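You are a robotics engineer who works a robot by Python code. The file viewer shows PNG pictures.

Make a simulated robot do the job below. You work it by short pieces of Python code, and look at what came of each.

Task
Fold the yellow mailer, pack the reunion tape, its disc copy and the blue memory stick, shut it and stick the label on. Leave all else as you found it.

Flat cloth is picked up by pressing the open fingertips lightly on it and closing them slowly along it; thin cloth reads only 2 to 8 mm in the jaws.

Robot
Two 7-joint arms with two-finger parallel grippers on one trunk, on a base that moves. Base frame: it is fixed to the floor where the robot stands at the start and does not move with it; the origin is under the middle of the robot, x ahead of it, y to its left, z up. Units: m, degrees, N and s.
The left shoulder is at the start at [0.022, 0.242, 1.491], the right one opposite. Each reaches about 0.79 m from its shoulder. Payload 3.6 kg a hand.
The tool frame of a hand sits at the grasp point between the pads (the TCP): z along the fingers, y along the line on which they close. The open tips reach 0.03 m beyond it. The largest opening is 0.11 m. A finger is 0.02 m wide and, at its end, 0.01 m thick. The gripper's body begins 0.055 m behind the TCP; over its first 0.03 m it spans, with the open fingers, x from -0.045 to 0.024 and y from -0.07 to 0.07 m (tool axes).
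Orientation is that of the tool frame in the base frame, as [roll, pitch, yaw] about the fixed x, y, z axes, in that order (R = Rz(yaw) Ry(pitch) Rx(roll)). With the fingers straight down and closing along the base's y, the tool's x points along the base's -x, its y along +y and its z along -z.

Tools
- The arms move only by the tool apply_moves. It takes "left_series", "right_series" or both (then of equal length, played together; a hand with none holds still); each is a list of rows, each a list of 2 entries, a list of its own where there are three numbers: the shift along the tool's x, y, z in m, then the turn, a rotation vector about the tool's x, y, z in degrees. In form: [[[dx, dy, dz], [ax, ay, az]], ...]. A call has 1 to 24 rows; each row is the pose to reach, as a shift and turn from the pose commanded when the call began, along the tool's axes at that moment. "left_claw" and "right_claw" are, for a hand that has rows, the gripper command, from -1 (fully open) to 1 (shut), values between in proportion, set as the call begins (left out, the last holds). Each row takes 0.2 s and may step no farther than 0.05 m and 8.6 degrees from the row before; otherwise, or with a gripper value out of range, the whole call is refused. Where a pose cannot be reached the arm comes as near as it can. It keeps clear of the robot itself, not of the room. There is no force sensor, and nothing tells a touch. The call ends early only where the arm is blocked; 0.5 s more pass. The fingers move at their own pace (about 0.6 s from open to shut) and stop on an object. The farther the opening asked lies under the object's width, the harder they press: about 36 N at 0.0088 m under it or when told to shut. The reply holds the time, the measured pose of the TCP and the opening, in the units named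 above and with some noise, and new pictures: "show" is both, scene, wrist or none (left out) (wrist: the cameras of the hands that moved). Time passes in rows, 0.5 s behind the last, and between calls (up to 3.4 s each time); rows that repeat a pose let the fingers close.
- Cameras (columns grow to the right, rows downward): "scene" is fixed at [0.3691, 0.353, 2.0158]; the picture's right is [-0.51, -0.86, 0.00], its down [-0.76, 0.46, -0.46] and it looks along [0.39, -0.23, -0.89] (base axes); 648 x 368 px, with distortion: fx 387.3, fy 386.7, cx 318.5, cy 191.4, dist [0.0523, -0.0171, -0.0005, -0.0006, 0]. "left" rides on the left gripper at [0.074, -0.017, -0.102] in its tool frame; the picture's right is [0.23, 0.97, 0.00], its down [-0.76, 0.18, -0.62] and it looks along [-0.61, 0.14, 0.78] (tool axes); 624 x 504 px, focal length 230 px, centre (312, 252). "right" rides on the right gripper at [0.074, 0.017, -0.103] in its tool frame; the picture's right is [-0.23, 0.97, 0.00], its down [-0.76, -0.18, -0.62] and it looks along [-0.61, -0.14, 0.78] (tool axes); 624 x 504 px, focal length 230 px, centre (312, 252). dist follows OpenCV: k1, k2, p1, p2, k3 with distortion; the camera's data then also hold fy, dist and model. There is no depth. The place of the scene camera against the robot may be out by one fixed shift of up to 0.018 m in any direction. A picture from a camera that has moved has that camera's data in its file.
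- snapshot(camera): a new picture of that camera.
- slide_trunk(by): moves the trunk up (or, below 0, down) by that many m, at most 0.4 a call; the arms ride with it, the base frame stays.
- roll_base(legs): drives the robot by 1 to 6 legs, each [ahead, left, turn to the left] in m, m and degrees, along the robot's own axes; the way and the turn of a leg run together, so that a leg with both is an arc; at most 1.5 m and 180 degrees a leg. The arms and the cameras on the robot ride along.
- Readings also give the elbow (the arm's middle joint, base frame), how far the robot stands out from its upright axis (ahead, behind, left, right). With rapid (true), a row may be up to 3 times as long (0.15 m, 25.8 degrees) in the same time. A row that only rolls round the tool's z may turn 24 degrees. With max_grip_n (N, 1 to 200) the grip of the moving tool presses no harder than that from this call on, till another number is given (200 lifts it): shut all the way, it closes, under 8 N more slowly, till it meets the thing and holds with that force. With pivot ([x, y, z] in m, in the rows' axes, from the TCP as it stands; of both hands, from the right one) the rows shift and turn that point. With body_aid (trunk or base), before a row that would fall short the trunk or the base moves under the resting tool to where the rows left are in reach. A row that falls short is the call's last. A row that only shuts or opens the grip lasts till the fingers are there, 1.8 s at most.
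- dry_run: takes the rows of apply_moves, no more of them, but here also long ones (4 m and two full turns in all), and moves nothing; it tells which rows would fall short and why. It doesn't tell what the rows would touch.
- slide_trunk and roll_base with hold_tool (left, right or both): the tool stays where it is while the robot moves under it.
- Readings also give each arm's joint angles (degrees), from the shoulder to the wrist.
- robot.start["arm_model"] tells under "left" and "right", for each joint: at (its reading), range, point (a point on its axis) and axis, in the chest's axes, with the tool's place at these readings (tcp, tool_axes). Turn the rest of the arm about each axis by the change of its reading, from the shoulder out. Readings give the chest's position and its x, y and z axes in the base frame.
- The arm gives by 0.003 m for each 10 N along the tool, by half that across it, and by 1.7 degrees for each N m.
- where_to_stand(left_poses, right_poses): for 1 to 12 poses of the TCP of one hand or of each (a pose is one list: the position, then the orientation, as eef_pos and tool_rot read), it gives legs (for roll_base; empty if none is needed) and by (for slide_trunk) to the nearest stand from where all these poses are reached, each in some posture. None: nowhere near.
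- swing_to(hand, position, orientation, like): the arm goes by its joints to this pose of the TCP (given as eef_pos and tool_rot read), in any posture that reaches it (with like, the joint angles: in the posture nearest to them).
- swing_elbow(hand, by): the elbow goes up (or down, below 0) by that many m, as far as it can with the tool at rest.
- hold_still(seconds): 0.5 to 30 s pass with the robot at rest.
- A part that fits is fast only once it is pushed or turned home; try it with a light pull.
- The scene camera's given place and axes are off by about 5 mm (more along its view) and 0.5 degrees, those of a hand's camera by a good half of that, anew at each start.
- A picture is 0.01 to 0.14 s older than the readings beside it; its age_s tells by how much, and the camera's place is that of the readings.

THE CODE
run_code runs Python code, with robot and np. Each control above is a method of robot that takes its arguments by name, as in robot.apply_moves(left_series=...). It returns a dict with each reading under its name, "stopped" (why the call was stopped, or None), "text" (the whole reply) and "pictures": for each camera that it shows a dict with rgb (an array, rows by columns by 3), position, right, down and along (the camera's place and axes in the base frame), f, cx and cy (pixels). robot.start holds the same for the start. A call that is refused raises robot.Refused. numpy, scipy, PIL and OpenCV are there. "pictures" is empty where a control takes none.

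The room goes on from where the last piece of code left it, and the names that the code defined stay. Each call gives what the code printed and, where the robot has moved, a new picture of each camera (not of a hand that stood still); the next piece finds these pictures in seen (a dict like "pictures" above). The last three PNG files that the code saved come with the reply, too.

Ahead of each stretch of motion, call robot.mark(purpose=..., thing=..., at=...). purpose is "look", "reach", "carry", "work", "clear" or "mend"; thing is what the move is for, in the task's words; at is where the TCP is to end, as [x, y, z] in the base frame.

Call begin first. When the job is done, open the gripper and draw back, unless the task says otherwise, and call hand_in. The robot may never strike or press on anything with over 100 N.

Request:
begin()

```text
The code runs in /workdir/runs/start0.
t: 0.0
left_eef_pos: [0.3395, 0.5746, 1.0839]
left_tool_rot: [180.0, -0.1, -180.0]
left_width: 0.1096
left_joint angles: [11.8, 31.1, 27.9, 76.5, 66.7, -127.5, 14.0]
left_elbow: [0.0994, 0.4168, 1.2392]
right_eef_pos: [0.3879, -0.1369, 1.005]
right_tool_rot: [180.0, 0.0, 179.9]
right_width: 0.1101
right_joint angles: [64.1, 26.2, -109.2, 85.2, -133.6, 69.7, -129.3]
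right_elbow: [0.2797, -0.356, 1.3549]
trunk travel left (down, up): [-0.604, 0.159]
robot x, y, heading: [-0.0013, 0.002, 0.2]
stands out: [0.447, 0.27, 0.644, 0.429]
chest position: [0.0031, 0.0014, 1.4913]
chest axes: [[1.0, 0.0, -0.0069], [0.0, 1.0, -0.0001], [0.0069, 0.0001, 1.0]]
at 0 s; pictures: scene, right, left
```

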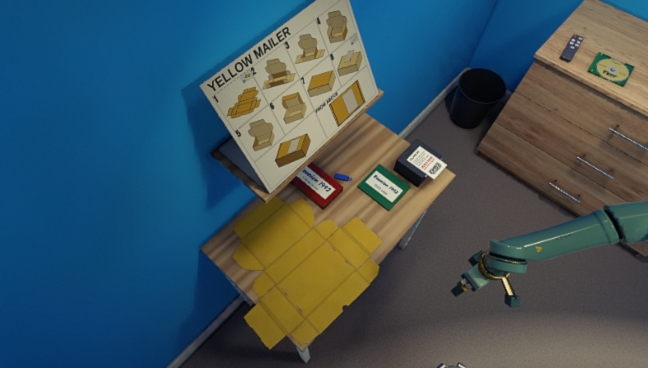

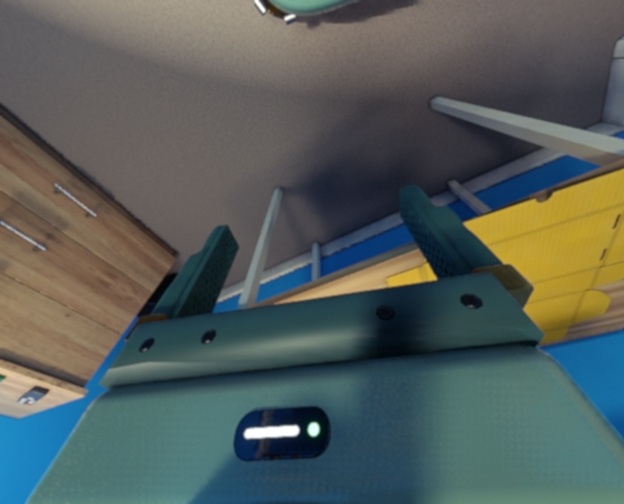

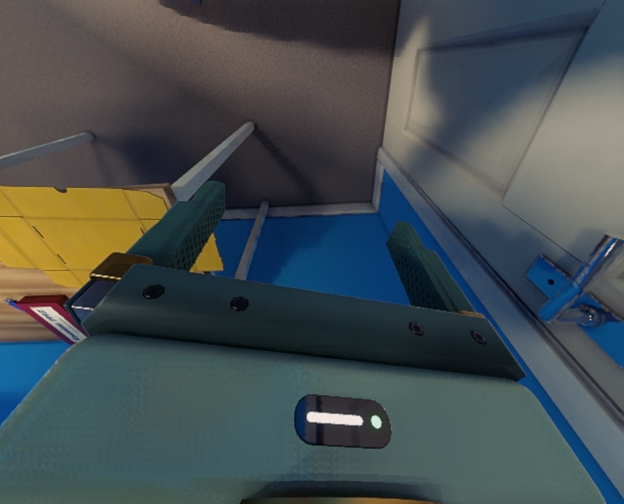

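```python
from PIL import Image
import cv2
print(robot.start.keys())
s=robot.start['pictures']
for k in s: print(k,{a:(b if a!='rgb' else b.shape) for a,b in s[k].items()})
print(robot.start['arm_model'])
print(robot.start['text'])
def crop(img,box,sc,name):
    im=Image.fromarray(img).crop(box); im=im.resize((int(im.width*sc),int(im.height*sc)),Image.LANCZOS); im.save(name)
crop(s['scene']['rgb'],(190,0,400,200),6,'a.png')
crop(s['scene']['rgb'],(190,120,470,368),5,'b.png')
```

```text
dict_keys(['stopped', 'text', 't', 'left_eef_pos', 'left_tool_rot', 'left_width', 'left_joint angles', 'left_elbow', 'right_eef_pos', 'right_tool_rot', 'right_width', 'right_joint angles', 'right_elbow', 'trunk travel left (down, up)', 'robot x, y, heading', 'stands out', 'chest position', 'chest axes', 'pictures', 'arm_model'])
scene {'position': array([0.3691, 0.353 , 2.0158]), 'right': array([-0.5116, -0.8592,  0.    ]), 'down': array([-0.7641,  0.455 , -0.4573]), 'along': array([ 0.3929, -0.2339, -0.8893]), 'f': 387.3, 'cx': 318.5, 'cy': 191.4, 'fy': 386.7, 'dist': array([ 0.0523, -0.0171, -0.0005, -0.0006,  0.    ]), 'model': 'radial', 'age_s': 0.033, 'rgb': (368, 648, 3)}
right {'position': array([ 0.3139, -0.1204,  1.1089]), 'right': array([ 2.272e-01,  9.738e-01, -6.000e-04]), 'down': array([ 0.7616, -0.1773,  0.6233]), 'along': array([ 0.607, -0.142, -0.782]), 'f': 230.1, 'cx': 312.0, 'cy': 252.0, 'age_s': 0.028, 'rgb': (504, 624, 3)}
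left {'position': array([0.267 , 0.5556, 1.1862]), 'right': array([-0.2279,  0.9737, -0.0024]), 'down': array([0.7617, 0.1798, 0.6224]), 'along': array([ 0.6065,  0.14  , -0.7826]), 'f': 230.1, 'cx': 312.0, 'cy': 252.0, 'age_s': 0.025, 'rgb': (504, 624, 3)}
{'left': {'at': [11.8, 31.15, 27.93, 76.52, 66.72, -127.55, 14.0], 'range': [[-66.0, 170.0], [-23.0, 147.0], [-147.0, 147.0], [2.0, 144.0], [-164.0, 164.0], [-164.0, 164.0], [-172.0, 172.0]], 'point': [[0.0195, 0.1735, 0.0003], [0.0195, 0.2415, 0.0003], [0.0359, 0.2899, -0.0781], [0.098, 0.4146, -0.2489], [0.1742, 0.4736, -0.256], [0.3374, 0.5735, -0.2146], [0.3378, 0.5735, -0.2696]], 'axis': [[0.0, -1.0, -0.0001], [0.9788, 0.0, 0.2048], [-0.1753, -0.5174, 0.8376], [0.5521, -0.7561, -0.3515], [-0.8336, -0.5104, -0.2114], [-0.2124, -0.8399, 0.4994], [-0.0058, 0.0006, 1.0]], 'slides': [False, False, False, False, False, False, False], 'tcp': [0.3386, 0.5734, -0.4046], 'tool_axes': [[-1.0, -0.0001, -0.0058], [0.0, 1.0, -0.0006], [0.0058, -0.0006, -1.0]]}, 'right': {'at': [64.08, 26.19, -109.18, 85.2, -133.64, 69.7, -129.26], 'range': [[-66.0, 170.0], [-23.0, 147.0], [-147.0, 147.0], [2.0, 144.0], [-164.0, 164.0], [-164.0, 164.0], [-172.0, 172.0]], 'point': [[0.0195, -0.1739, 0.0002], [0.0195, -0.2419, 0.0002], [0.095, -0.2832, -0.0365], [0.2781, -0.3549, -0.136], [0.3285, -0.2953, -0.1931], [0.3869, -0.1371, -0.2927], [0.3873, -0.1372, -0.3477]], 'axis': [[0.0, -1.0, -0.0001], [-0.4367, 0.0001, -0.8996], [0.8073, -0.4413, -0.392], [0.5429, 0.2947, 0.7864], [0.2983, 0.8077, -0.5086], [-0.6672, 0.548, -0.5046], [0.0064, -0.0002, -1.0]], 'slides': [False, False, False, False, False, False, False], 'tcp': [0.3881, -0.1372, -0.4827], 'tool_axes': [[-1.0, 0.0001, -0.0064], [0.0001, 1.0, -0.0002], [0.0064, -0.0002, -1.0]]}}
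t: 0.0
left_eef_pos: [0.3395, 0.5746, 1.0839]
left_tool_rot: [180.0, -0.1, -180.0]
left_width: 0.1096
left_joint angles: [11.8, 31.1, 27.9, 76.5, 66.7, -127.5, 14.0]
left_elbow: [0.0994, 0.4168, 1.2392]
right_eef_pos: [0.3879, -0.1369, 1.005]
right_tool_rot: [180.0, 0.0, 179.9]
right_width: 0.1101
right_joint angles: [64.1, 26.2, -109.2, 85.2, -133.6, 69.7, -129.3]
right_elbow: [0.2797, -0.356, 1.3549]
trunk travel left (down, up): [-0.604, 0.159]
robot x, y, heading: [-0.0013, 0.002, 0.2]
stands out: [0.447, 0.27, 0.644, 0.429]
chest position: [0.0031, 0.0014, 1.4913]
chest axes: [[1.0, 0.0, -0.0069], [0.0, 1.0, -0.0001], [0.0069, 0.0001, 1.0]]
at 0 s; pictures: a.png, b.png
```

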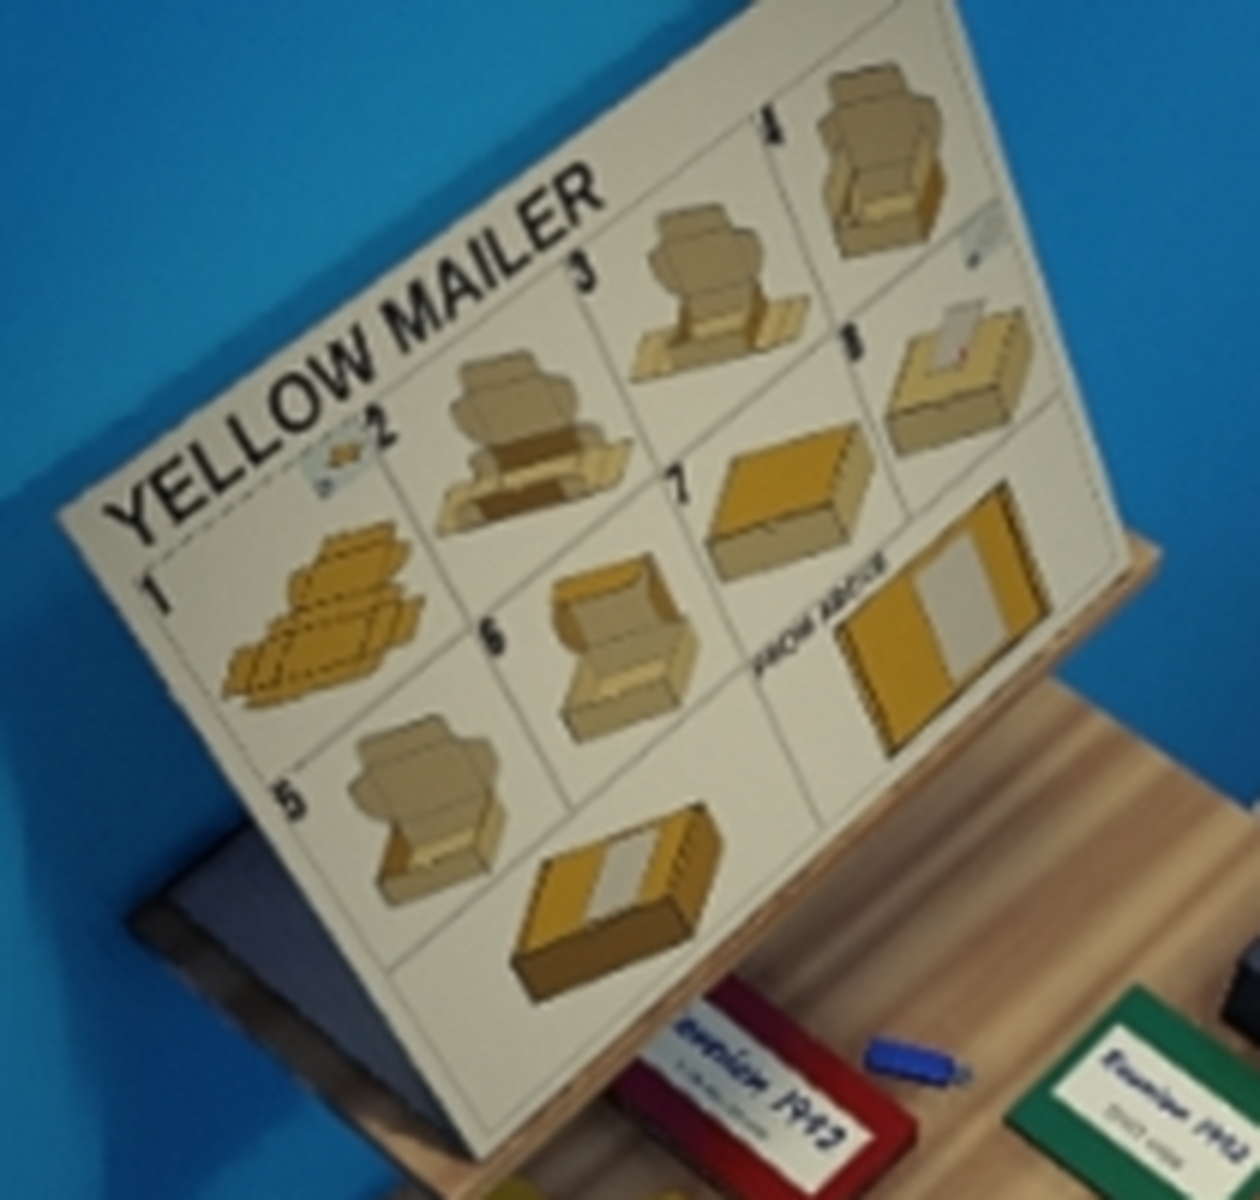

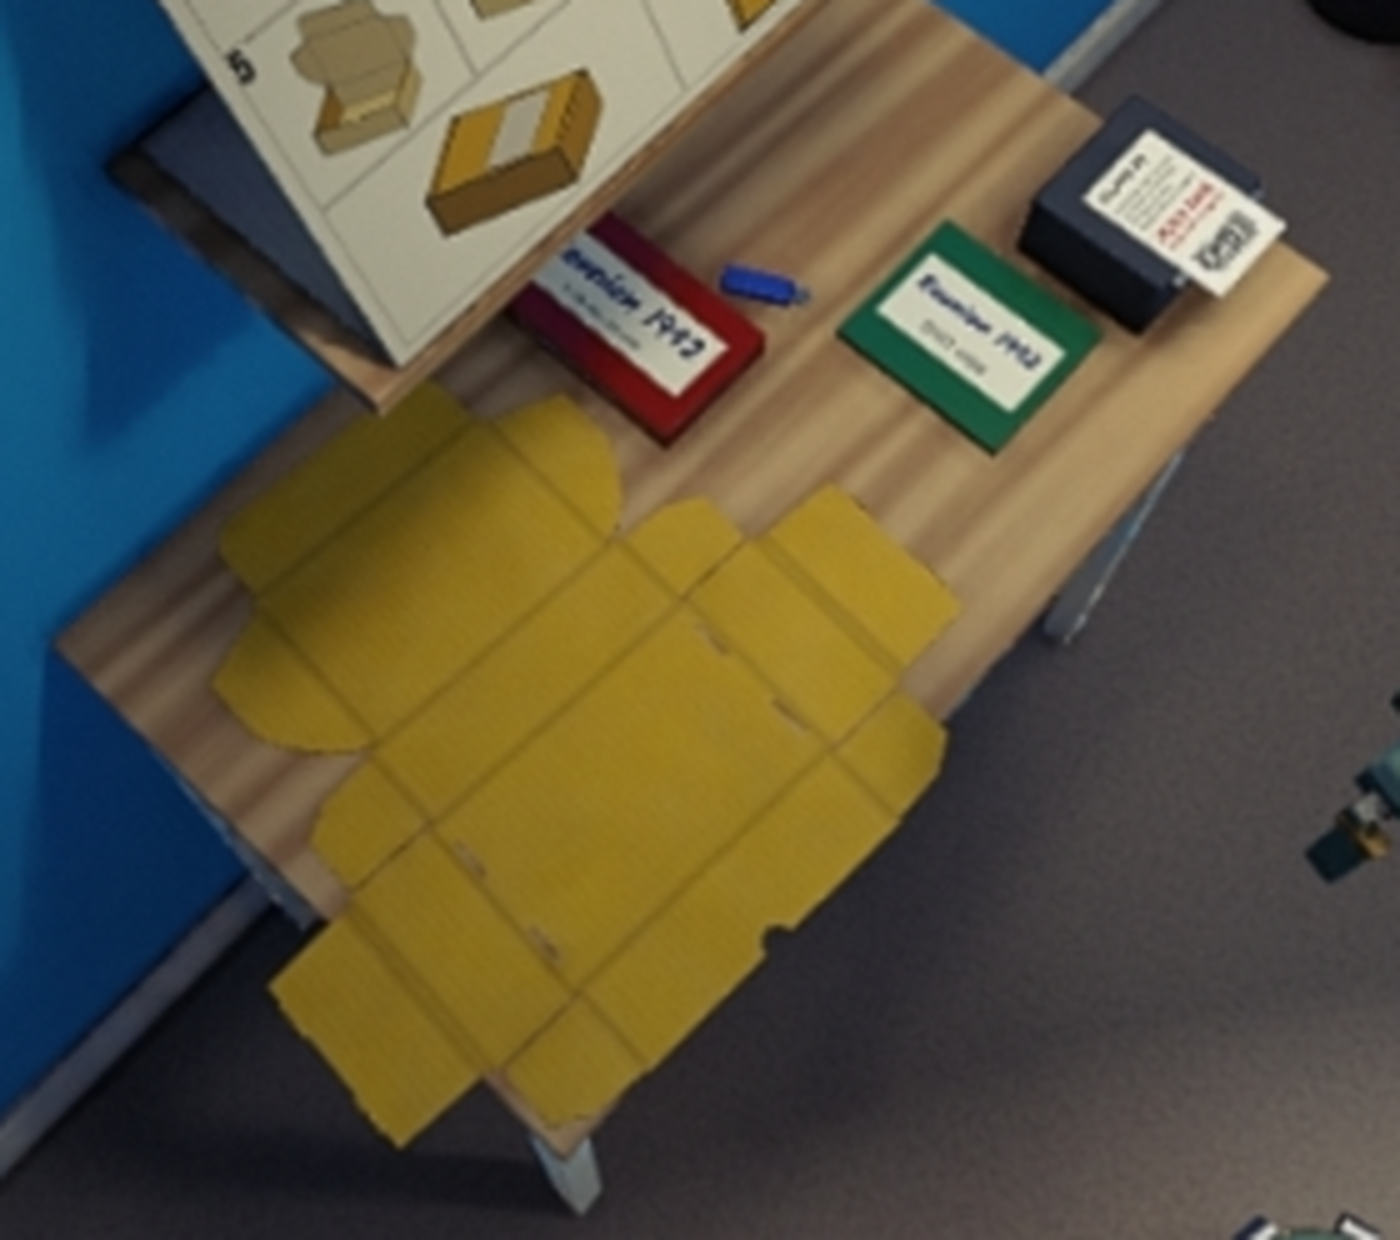

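```python
from scipy.spatial.transform import Rotation as Rot
def avg(cam,n=8):
    ims=[];p=None
    for i in range(n):
        r=robot.snapshot(camera=cam); p=r['pictures'][cam]; ims.append(p['rgb'].astype(float))
    q=dict(p); q['rgb']=np.clip(np.mean(ims,0),0,255).astype(np.uint8); return q
def ray(c,u,v):
    if 'dist' in c:
        K=np.array([[c['f'],0,c['cx']],[0,c.get('fy',c['f']),c['cy']],[0,0,1]])
        x,y=cv2.undistortPoints(np.array([[[u,v]]],float),K,np.array(c['dist']))[0,0]
    else: x,y=(u-c['cx'])/c['f'],(v-c['cy'])/c['f']
    d=c['along']+x*c['right']+y*c['down']; return d/np.linalg.norm(d)
def onz(c,u,v,z):
    d=ray(c,u,v); return c['position']+d*(z-c['position'][2])/d[2]
def proj(c,P):
    P=np.atleast_2d(np.array(P,float)); d=P-c['position']
    z=d@c['along']; x=d@c['right']/z; y=d@c['down']/z
    if 'dist' in c:
        k1,k2,p1,p2,k3=c['dist']; r2=x*x+y*y; f=1+k1*r2+k2*r2**2+k3*r2**3
        x,y=x*f+2*p1*x*y+p2*(r2+2*x*x), y*f+p1*(r2+2*y*y)+2*p2*x*y
    return np.stack([c['cx']+c['f']*x,c['cy']+c.get('fy',c['f'])*y],1)
def tri(obs):
    A=np.zeros((3,3));b=np.zeros(3)
    for c,u,v in obs:
        d=ray(c,u,v);M=np.eye(3)-np.outer(d,d);A+=M;b+=M@c['position']
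    P=np.linalg.solve(A,b)
    return P,[np.round(proj(c,P)[0]-[u,v],1) for c,u,v in obs]
np.set_printoptions(precision=4,suppress=True,linewidth=160)
S0=avg('scene',12);L0=avg('left',6);R0=avg('right',6)
crop(S0['rgb'],(190,0,400,200),6,'a.png')
crop(L0['rgb'],(0,120,300,360),4.5,'b.png')
crop(R0['rgb'],(324,90,624,360),4.5,'c.png')
print(robot.snapshot(camera='scene')['t'])
```

```text
Traceback (most recent call last):
  File "code2", line 34, in <module>
    print(robot.snapshot(camera='scene')['t'])
          ~~~~~~~~~~~~~~~~~~~~~~~~~~~~~~^^^^^
KeyError: 't'
at 0 s; pictures: a.png, b.png, c.png
```

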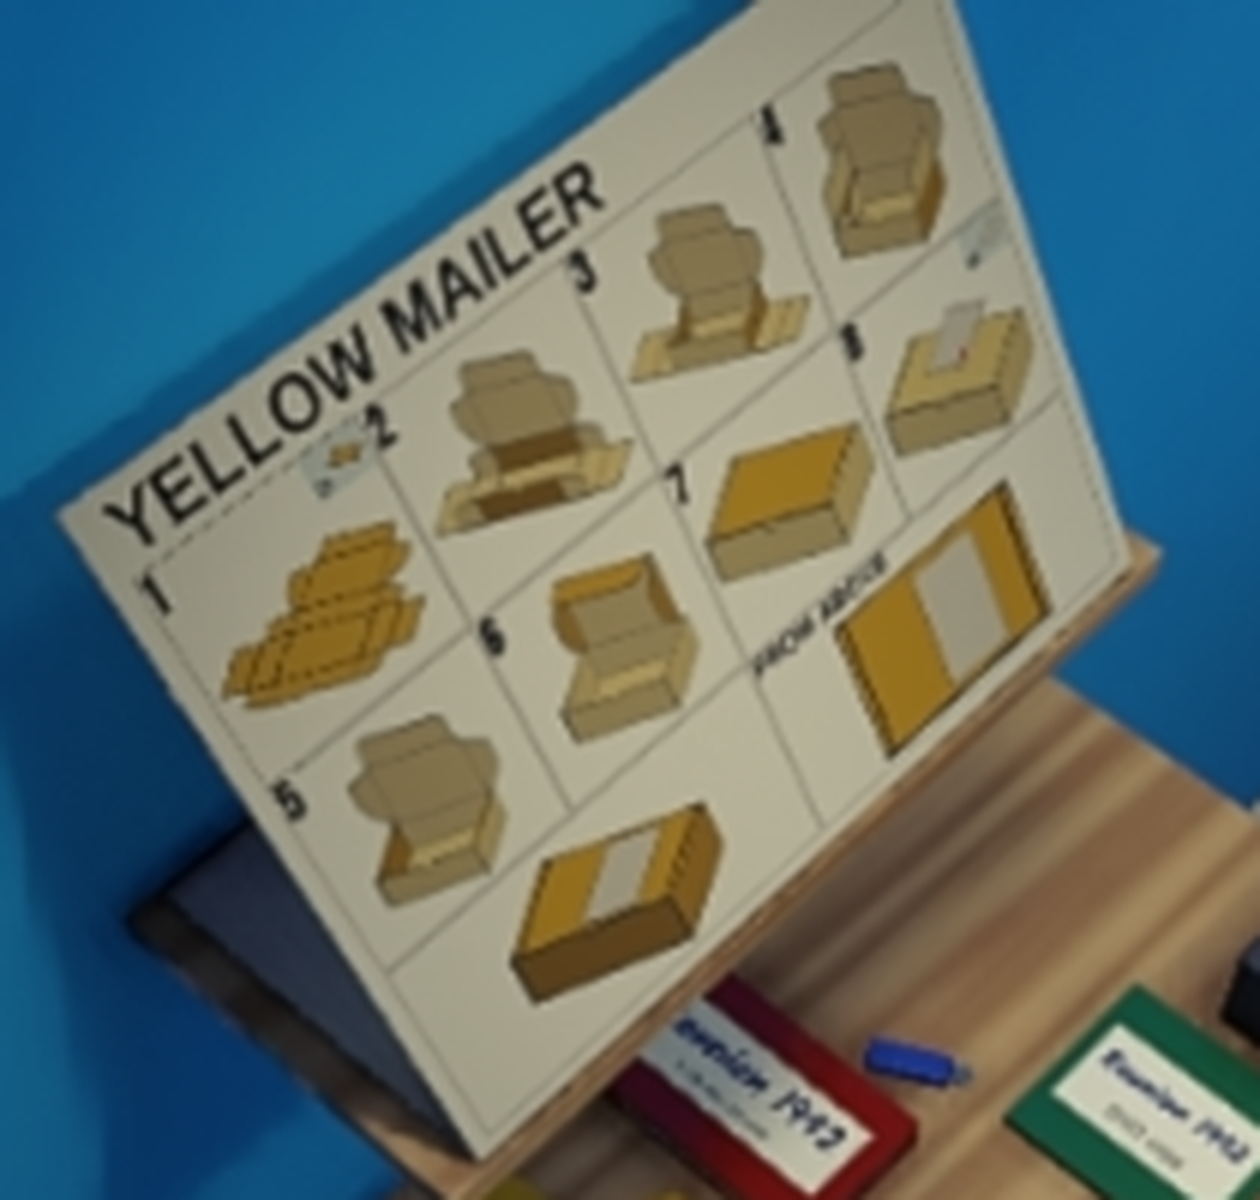

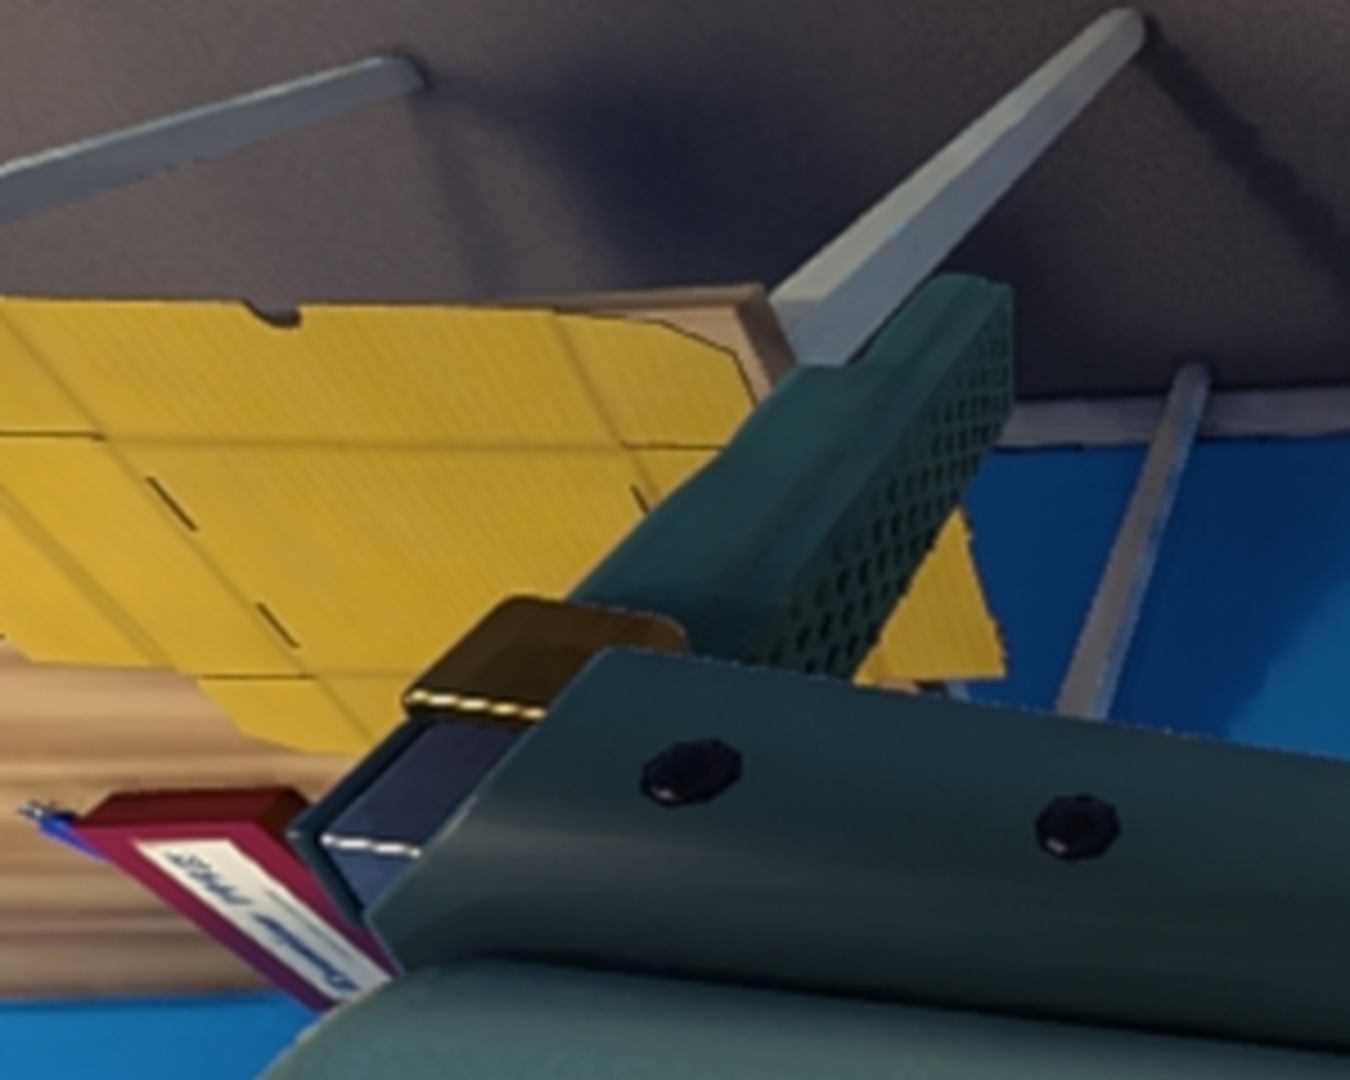

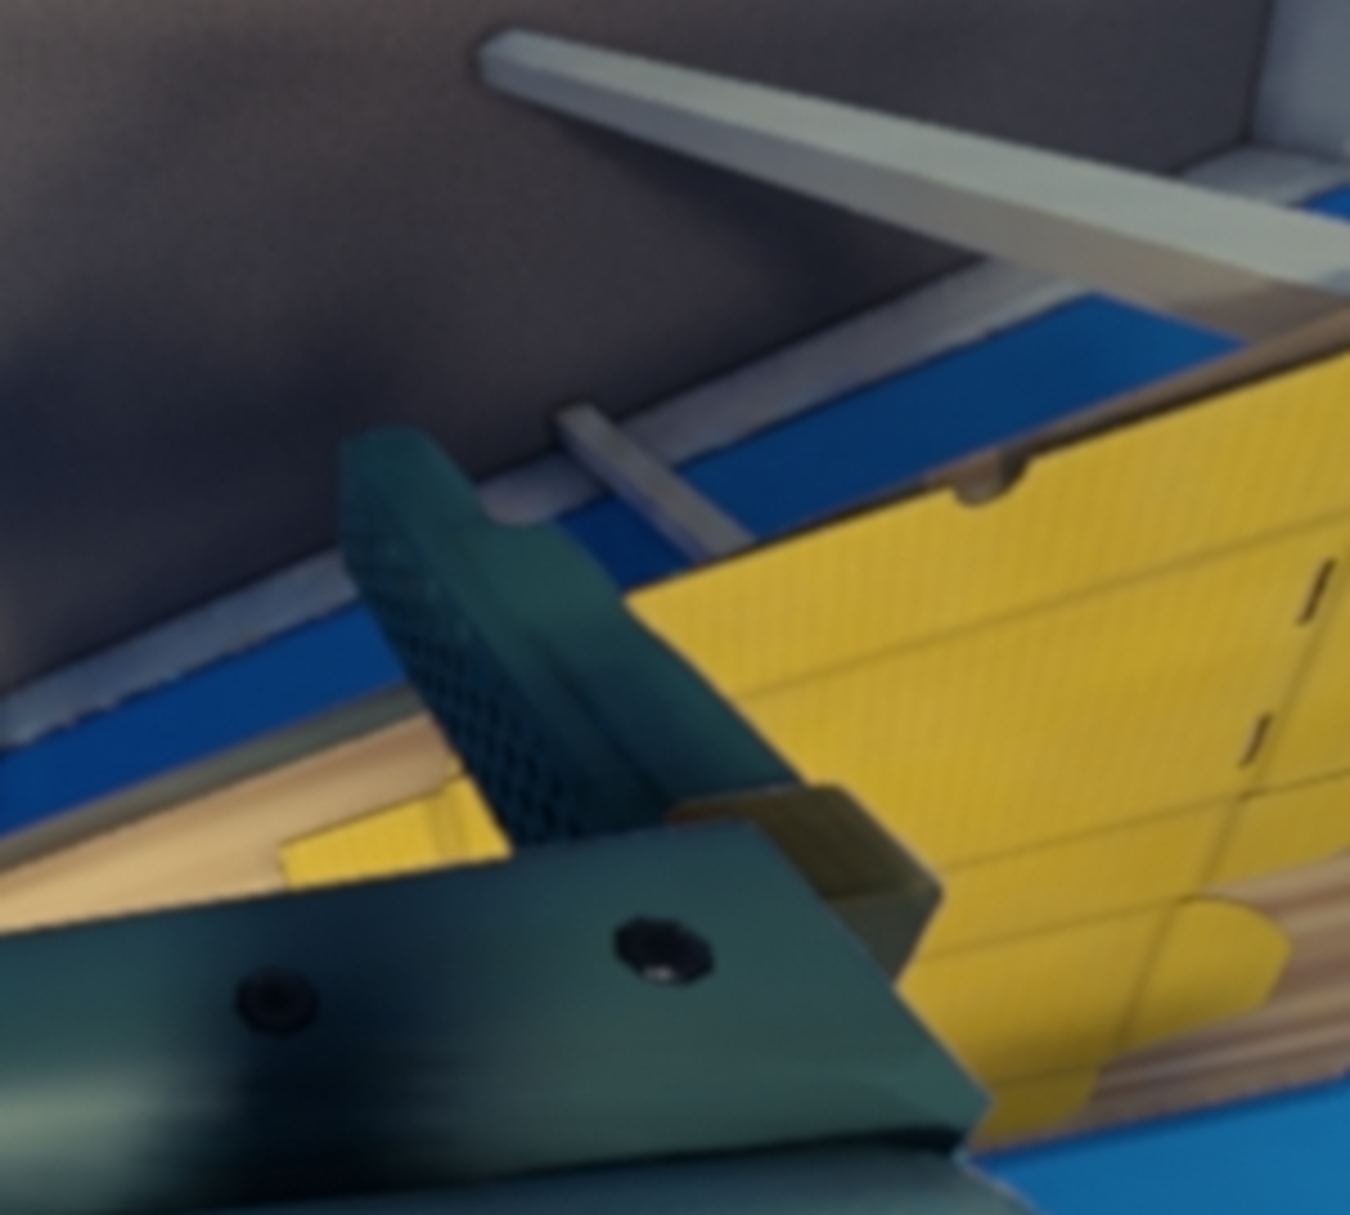

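```python
Lp=lambda x,y:(L0,x/4.5-.5,120+y/4.5-.5)
Rp=lambda x,y:(R0,324+x/4.5-.5,90+y/4.5-.5)
Sp=lambda x,y:(S0,190+x/5-.5,120+y/5-.5)
print('notch+y',tri([Lp(299,306),Rp(1030,458)]), tri([Lp(299,306),Rp(1030,458),Sp(765,955)]))
print('notch-y',tri([Lp(243,301),Rp(950,486)]), tri([Lp(243,301),Rp(950,486),Sp(793,929)]))
print('slot LF near end',tri([Lp(633,485),Rp(1333,560)]),tri([Lp(633,485),Rp(1333,560),Sp(558,958)]))
print('baseRF',tri([Lp(103,438),Sp(834,748)]))
print('baseRB',tri([Lp(313,677),Sp(685,599)]))
print('baseLF',tri([Lp(622,443),Sp(578,991)]))
print('baseLB',tri([Rp(1243,797),Sp(428,829)]))
print('lidLB',tri([Rp(1178,902),Sp(374,746)]))
print('innerL back corner',tri([Lp(1003,675),Sp(270,987)]))
print('innerR front corner',tri([Rp(280,848),Sp(963,606)]))
```

```text
notch+y (array([0.5208, 0.1757, 0.805 ]), [array([-0. , -0.2]), array([-0. ,  0.3])]) (array([0.52  , 0.1775, 0.805 ]), [array([ 0.9, -0.5]), array([ 1.6, -0.5]), array([ 0.3, -0.8])])
notch-y (array([0.5247, 0.1548, 0.8047]), [array([-0.1,  0.3]), array([-0.1, -0.3])]) (array([0.5239, 0.1556, 0.8048]), [array([ 0.2, -0. ]), array([ 0.9, -0.9]), array([ 0.1, -0.5])])
slot LF near end (array([0.5795, 0.2837, 0.8071]), [array([-0.2,  0.7]), array([-0.3, -0.9])]) (array([0.5801, 0.2857, 0.8067]), [array([1.1, 1. ]), array([ 0.7, -0.9]), array([ 0.8, -0.2])])
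baseRF (array([0.6029, 0.0743, 0.808 ]), [array([-0.1, -0. ]), array([-0.,  0.])])
baseRB (array([0.7365, 0.1033, 0.8075]), [array([0.1, 0.1]), array([0.1, 0. ])])
baseLF (array([0.5567, 0.2863, 0.8083]), [array([0.6, 0.6]), array([0.4, 0.2])])
baseLB (array([0.6941, 0.3168, 0.8044]), [array([ 2. , -2.1]), array([ 0.1, -1.4])])
lidLB (array([0.758 , 0.3217, 0.8045]), [array([ 1.7, -1.7]), array([ 0.2, -1.3])])
innerL back corner (array([0.6528, 0.4419, 0.8111]), [array([0.7, 0.5]), array([ 0.6, -0. ])])
innerR front corner (array([ 0.6414, -0.0545,  0.8027]), [array([ 0.7, -0.8]), array([ 0.2, -0.5])])
at 0 s; pictures: none, as the robot has not moved
```

```python
from PIL import ImageDraw
def topview(c,z,x0,x1,y0,y1,ppm=1500,name=None,grid=0.05,o=(0,0),ang=0):
    H=int((x1-x0)*ppm);W=int((y1-y0)*ppm)
    X=x1-(np.arange(H)+.5)/ppm;Y=y1-(np.arange(W)+.5)/ppm
    XX,YY=np.meshgrid(X,Y,indexing='ij')
    ca,sa=np.cos(np.radians(ang)),np.sin(np.radians(ang))
    P=np.stack([o[0]+ca*XX.ravel()-sa*YY.ravel(),o[1]+sa*XX.ravel()+ca*YY.ravel(),np.full(XX.size,z)],1)
    uv=proj(c,P).astype(np.float32); uv[((P-c['position'])@c['along'])<0]=-10
    im=cv2.remap(c['rgb'],uv[:,0].reshape(H,W),uv[:,1].reshape(H,W),cv2.INTER_CUBIC)
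    im=Image.fromarray(im);d=ImageDraw.Draw(im,'RGBA')
    if grid:
        for x in np.arange(np.ceil(x0/grid)*grid,x1,grid):
            d.line([(0,(x1-x)*ppm),(W,(x1-x)*ppm)],fill=(255,255,255,60));d.text((2,(x1-x)*ppm),'%.2f'%x,fill=(255,255,255,255))
        for y in np.arange(np.ceil(y0/grid)*grid,y1,grid):
            d.line([((y1-y)*ppm,0),((y1-y)*ppm,H)],fill=(255,255,255,60));d.text(((y1-y)*ppm+2,2),'%.2f'%y,fill=(255,255,255,255))
    if name: im.save(name)
    return im
topview(S0,0.806,0.45,1.1,-0.5,0.5,1500,'a.png')
```

```text
at 0 s; pictures: a.png
```

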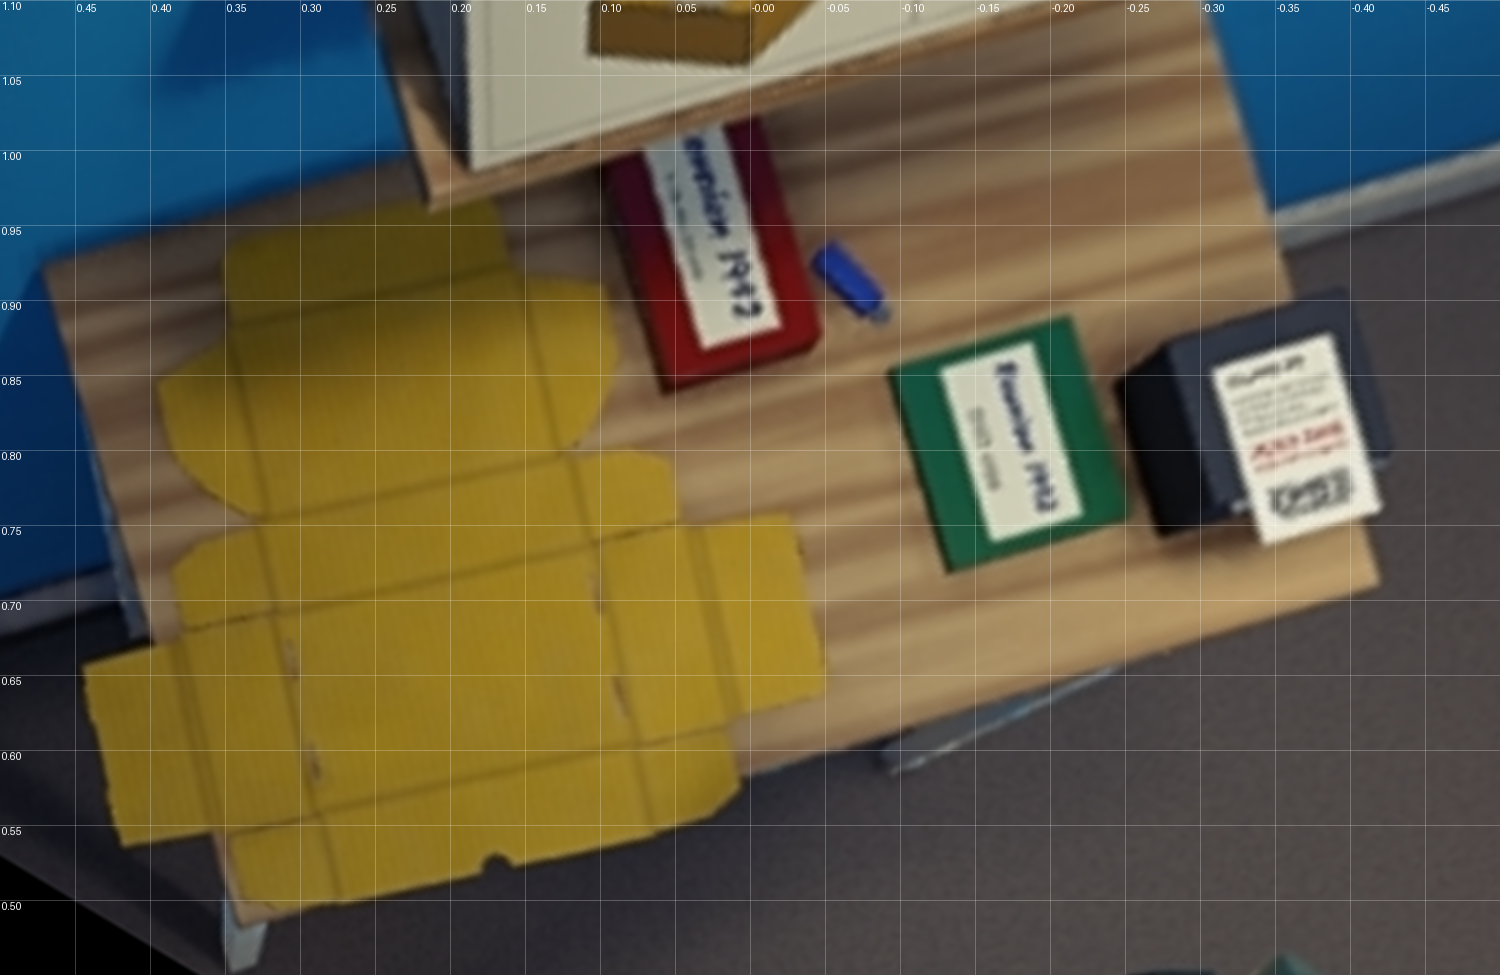

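```python
im=topview(S0,0.806,-0.16,0.33,-0.29,0.29,2400,'a.png',grid=0.02,o=(0.648,0.195),ang=12.2)
im=topview(L0,0.806,-0.16,0.33,-0.29,0.29,2000,'b.png',grid=0.02,o=(0.648,0.195),ang=12.2)
# board rectification
print('shelf corner rays')
for nm,(x,y) in dict(shelfFL=(380,410),shelfBL=(110,170),boardBL=(400,365)).items():
    for z in (1.0,1.1,1.2,1.3): print(nm,z,onz(*Sp(x,y),z))
```

```text
shelf corner rays
shelfFL 1.0 [0.8683 0.2351 1.    ]
shelfFL 1.1 [0.8191 0.2467 1.1   ]
shelfFL 1.2 [0.77   0.2583 1.2   ]
shelfFL 1.3 [0.7209 0.2699 1.3   ]
shelfBL 1.0 [1.1003 0.3024 1.    ]
shelfBL 1.1 [1.0283 0.3074 1.1   ]
shelfBL 1.2 [0.9563 0.3124 1.2   ]
shelfBL 1.3 [0.8844 0.3174 1.3   ]
boardBL 1.0 [0.8885 0.2116 1.    ]
boardBL 1.1 [0.8374 0.2255 1.1   ]
boardBL 1.2 [0.7862 0.2394 1.2   ]
boardBL 1.3 [0.7351 0.2533 1.3   ]
at 0 s; pictures: a.png, b.png
```

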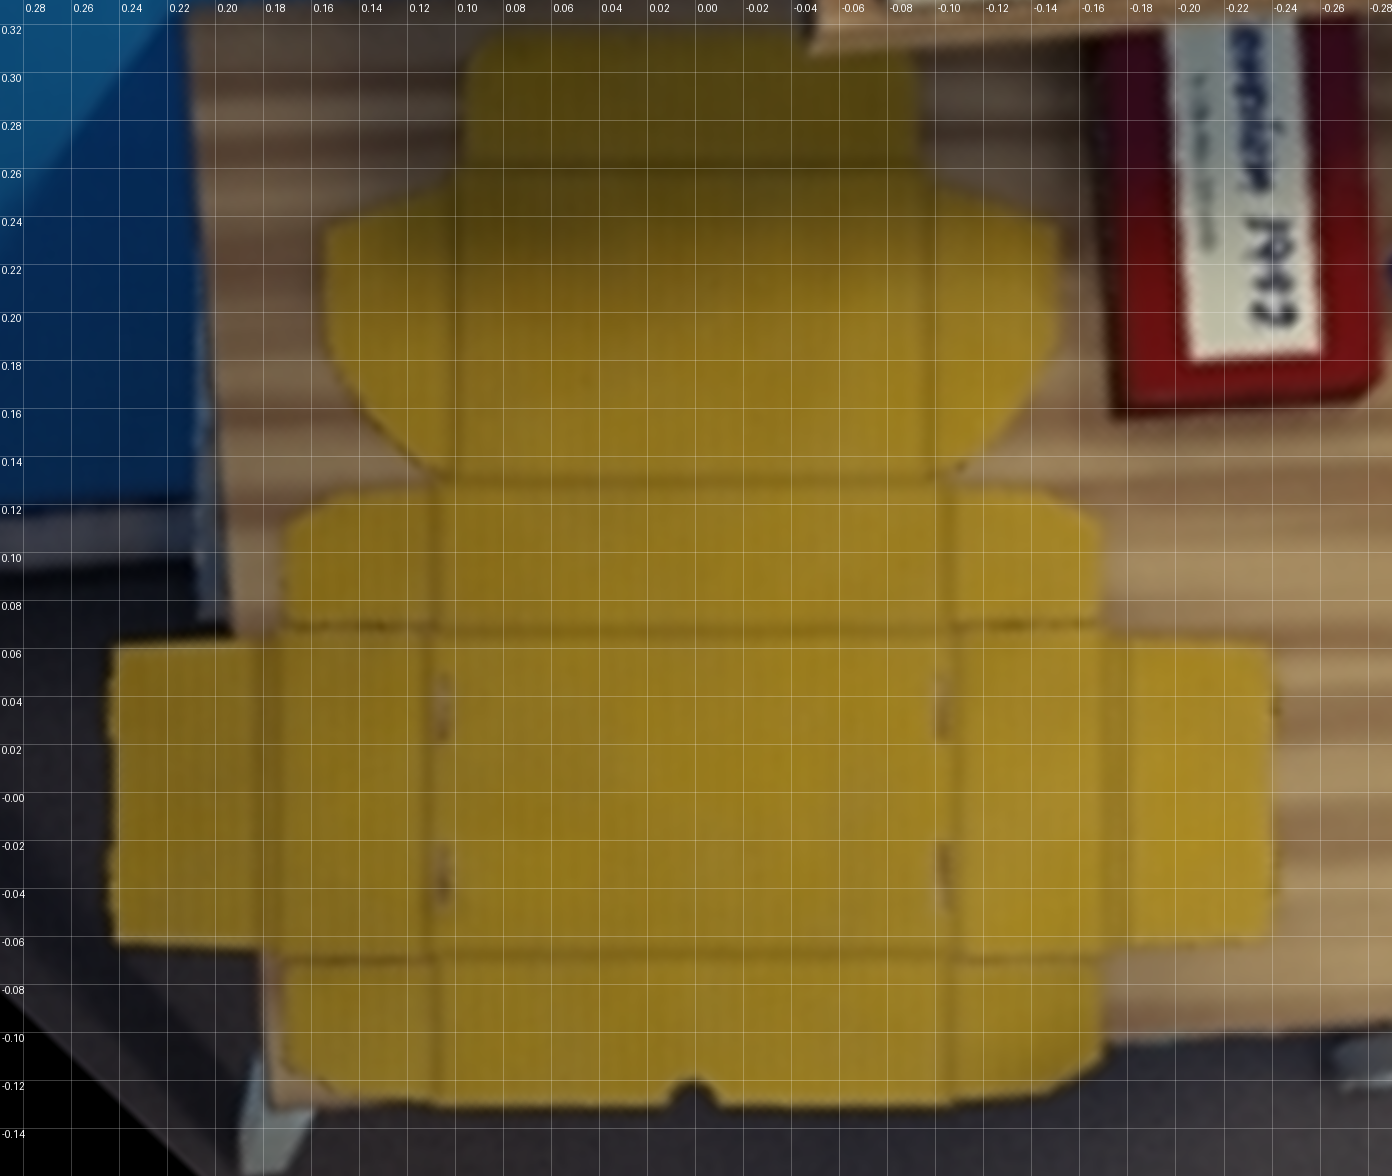

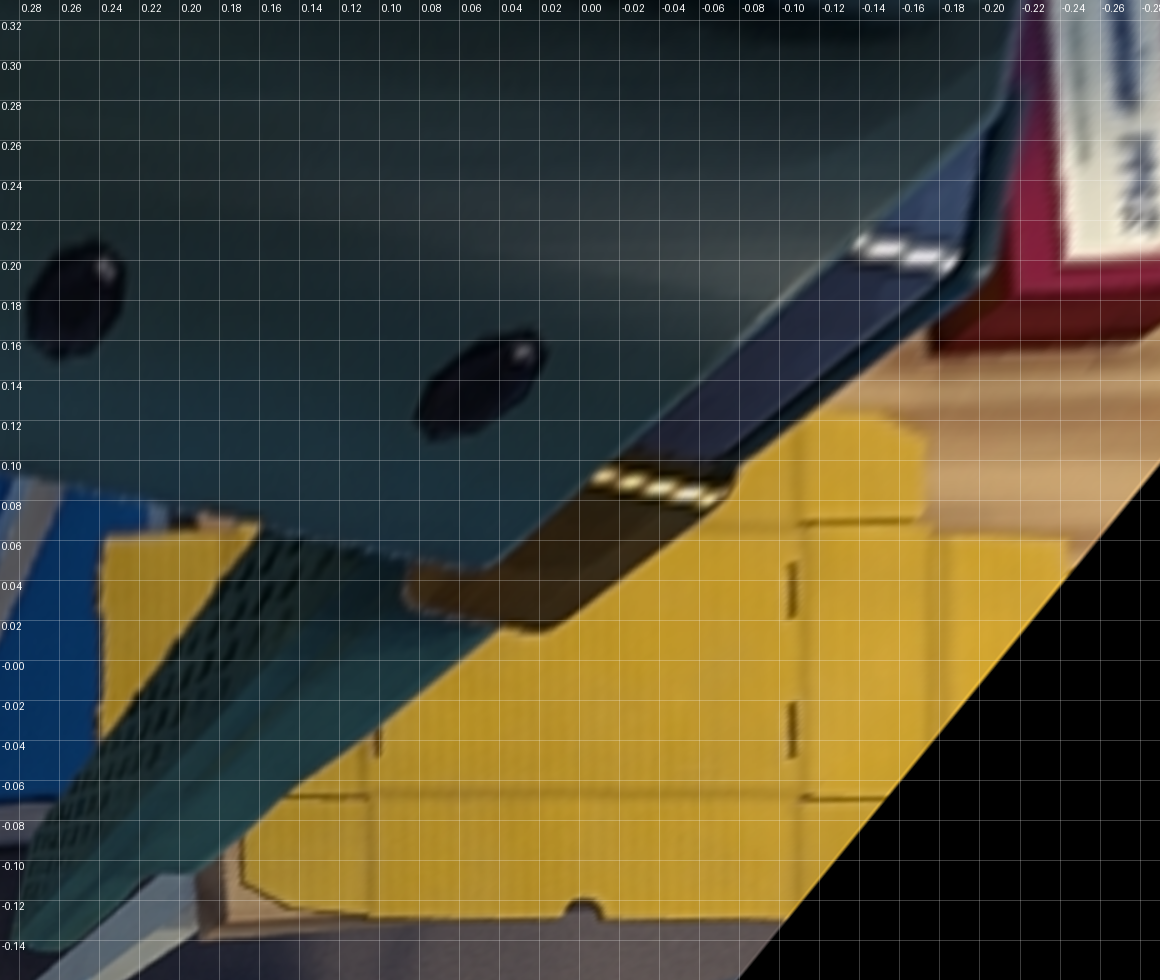

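```python
def T(p,R):
    M=np.eye(4);M[:3,:3]=R;M[:3,3]=p;return M
def meas(r,h): return T(r[h+'_eef_pos'],Rot.from_euler('xyz',r[h+'_tool_rot'],degrees=True).as_matrix())
st=robot.start
def planeview(c,M,a0,a1,b0,b1,ppm,name,grid=0.01):
    # plane spanned by M's columns 0 (image right) and 1 (image down)
    W=int((a1-a0)*ppm);H=int((b1-b0)*ppm)
    A,Bb=np.meshgrid(a0+(np.arange(W)+.5)/ppm,b0+(np.arange(H)+.5)/ppm)
    P=M[:3,3]+A.reshape(-1,1)*M[:3,0]+Bb.reshape(-1,1)*M[:3,1]
    uv=proj(c,P).astype(np.float32); uv[((P-c['position'])@c['along'])<0]=-10
    im=Image.fromarray(cv2.remap(c['rgb'],uv[:,0].reshape(H,W),uv[:,1].reshape(H,W),cv2.INTER_CUBIC));d=ImageDraw.Draw(im,'RGBA')
    for a in np.arange(np.ceil(a0/grid)*grid,a1,grid):
        d.line([((a-a0)*ppm,0),((a-a0)*ppm,H)],fill=(255,255,255,70));d.text(((a-a0)*ppm+2,2),'%.3f'%a)
    for b in np.arange(np.ceil(b0/grid)*grid,b1,grid):
        d.line([(0,(b-b0)*ppm),(W,(b-b0)*ppm)],fill=(255,255,255,70));d.text((2,(b-b0)*ppm),'%.3f'%b)
    im.save(name)
M=meas(st,'left'); P=np.eye(4);P[:3,0]=M[:3,1];P[:3,1]=M[:3,2];P[:3,3]=M[:3,3]+0.01*M[:3,0]
L1=dict(L0);L1['rgb']=np.clip((L0['rgb']/255.)**0.6*255,0,255).astype(np.uint8)
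planeview(L1,P,-0.11,0.11,-0.08,0.045,6000,'a.png')
crop(S0['rgb'],(420,180,648,368),5,'b.png')
n=np.array([np.cos(np.radians(16.8)),np.sin(np.radians(16.8)),0])
for uv,z in [((170,367),0.07),((235,303),0.07),((400,133),0.07),((468,69),0.07)]:
    p=onz(S0,*uv,z);print('skirt',p,p@n)
for uv in [(200,248),(454,175),(303,351)]:
    p=onz(S0,*uv,0.803);print('table',p,p@n)
r=robot.snapshot(camera='left');print(r.keys(),r['text'])
print(robot.where_to_stand(right_poses=[[0.65,0.17,0.836,180,0,192],[0.57,0.25,0.836,180,0,192]],left_poses=[[0.75,0.40,0.84,180,0,192],[0.47,0.3,0.84,180,0,192]]))
```

```text
skirt [0.8035 0.8754 0.07  ] 1.0222697539679675
skirt [0.9093 0.5067 0.07  ] 1.0169212536228502
skirt [ 1.3191 -0.7915  0.07  ] 1.033983517563873
skirt [ 1.5075 -1.4831  0.07  ] 1.0144802620389242
table [0.9239 0.4718 0.803 ] 1.020806259157283
table [ 0.7135 -0.4164  0.803 ] 0.5626956138930735
table [0.482  0.3377 0.803 ] 0.5590688295410302
dict_keys(['stopped', 'text', 'taken', 'pictures']) taken
{'stopped': None, 'text': 'legs: [[0.225, 0.15, 0.0]]\nby: -0.3', 'legs': [[0.225, 0.15, 0.0]], 'by': -0.3, 'pictures': {}}
at 0 s; pictures: scene, a.png, b.png
```

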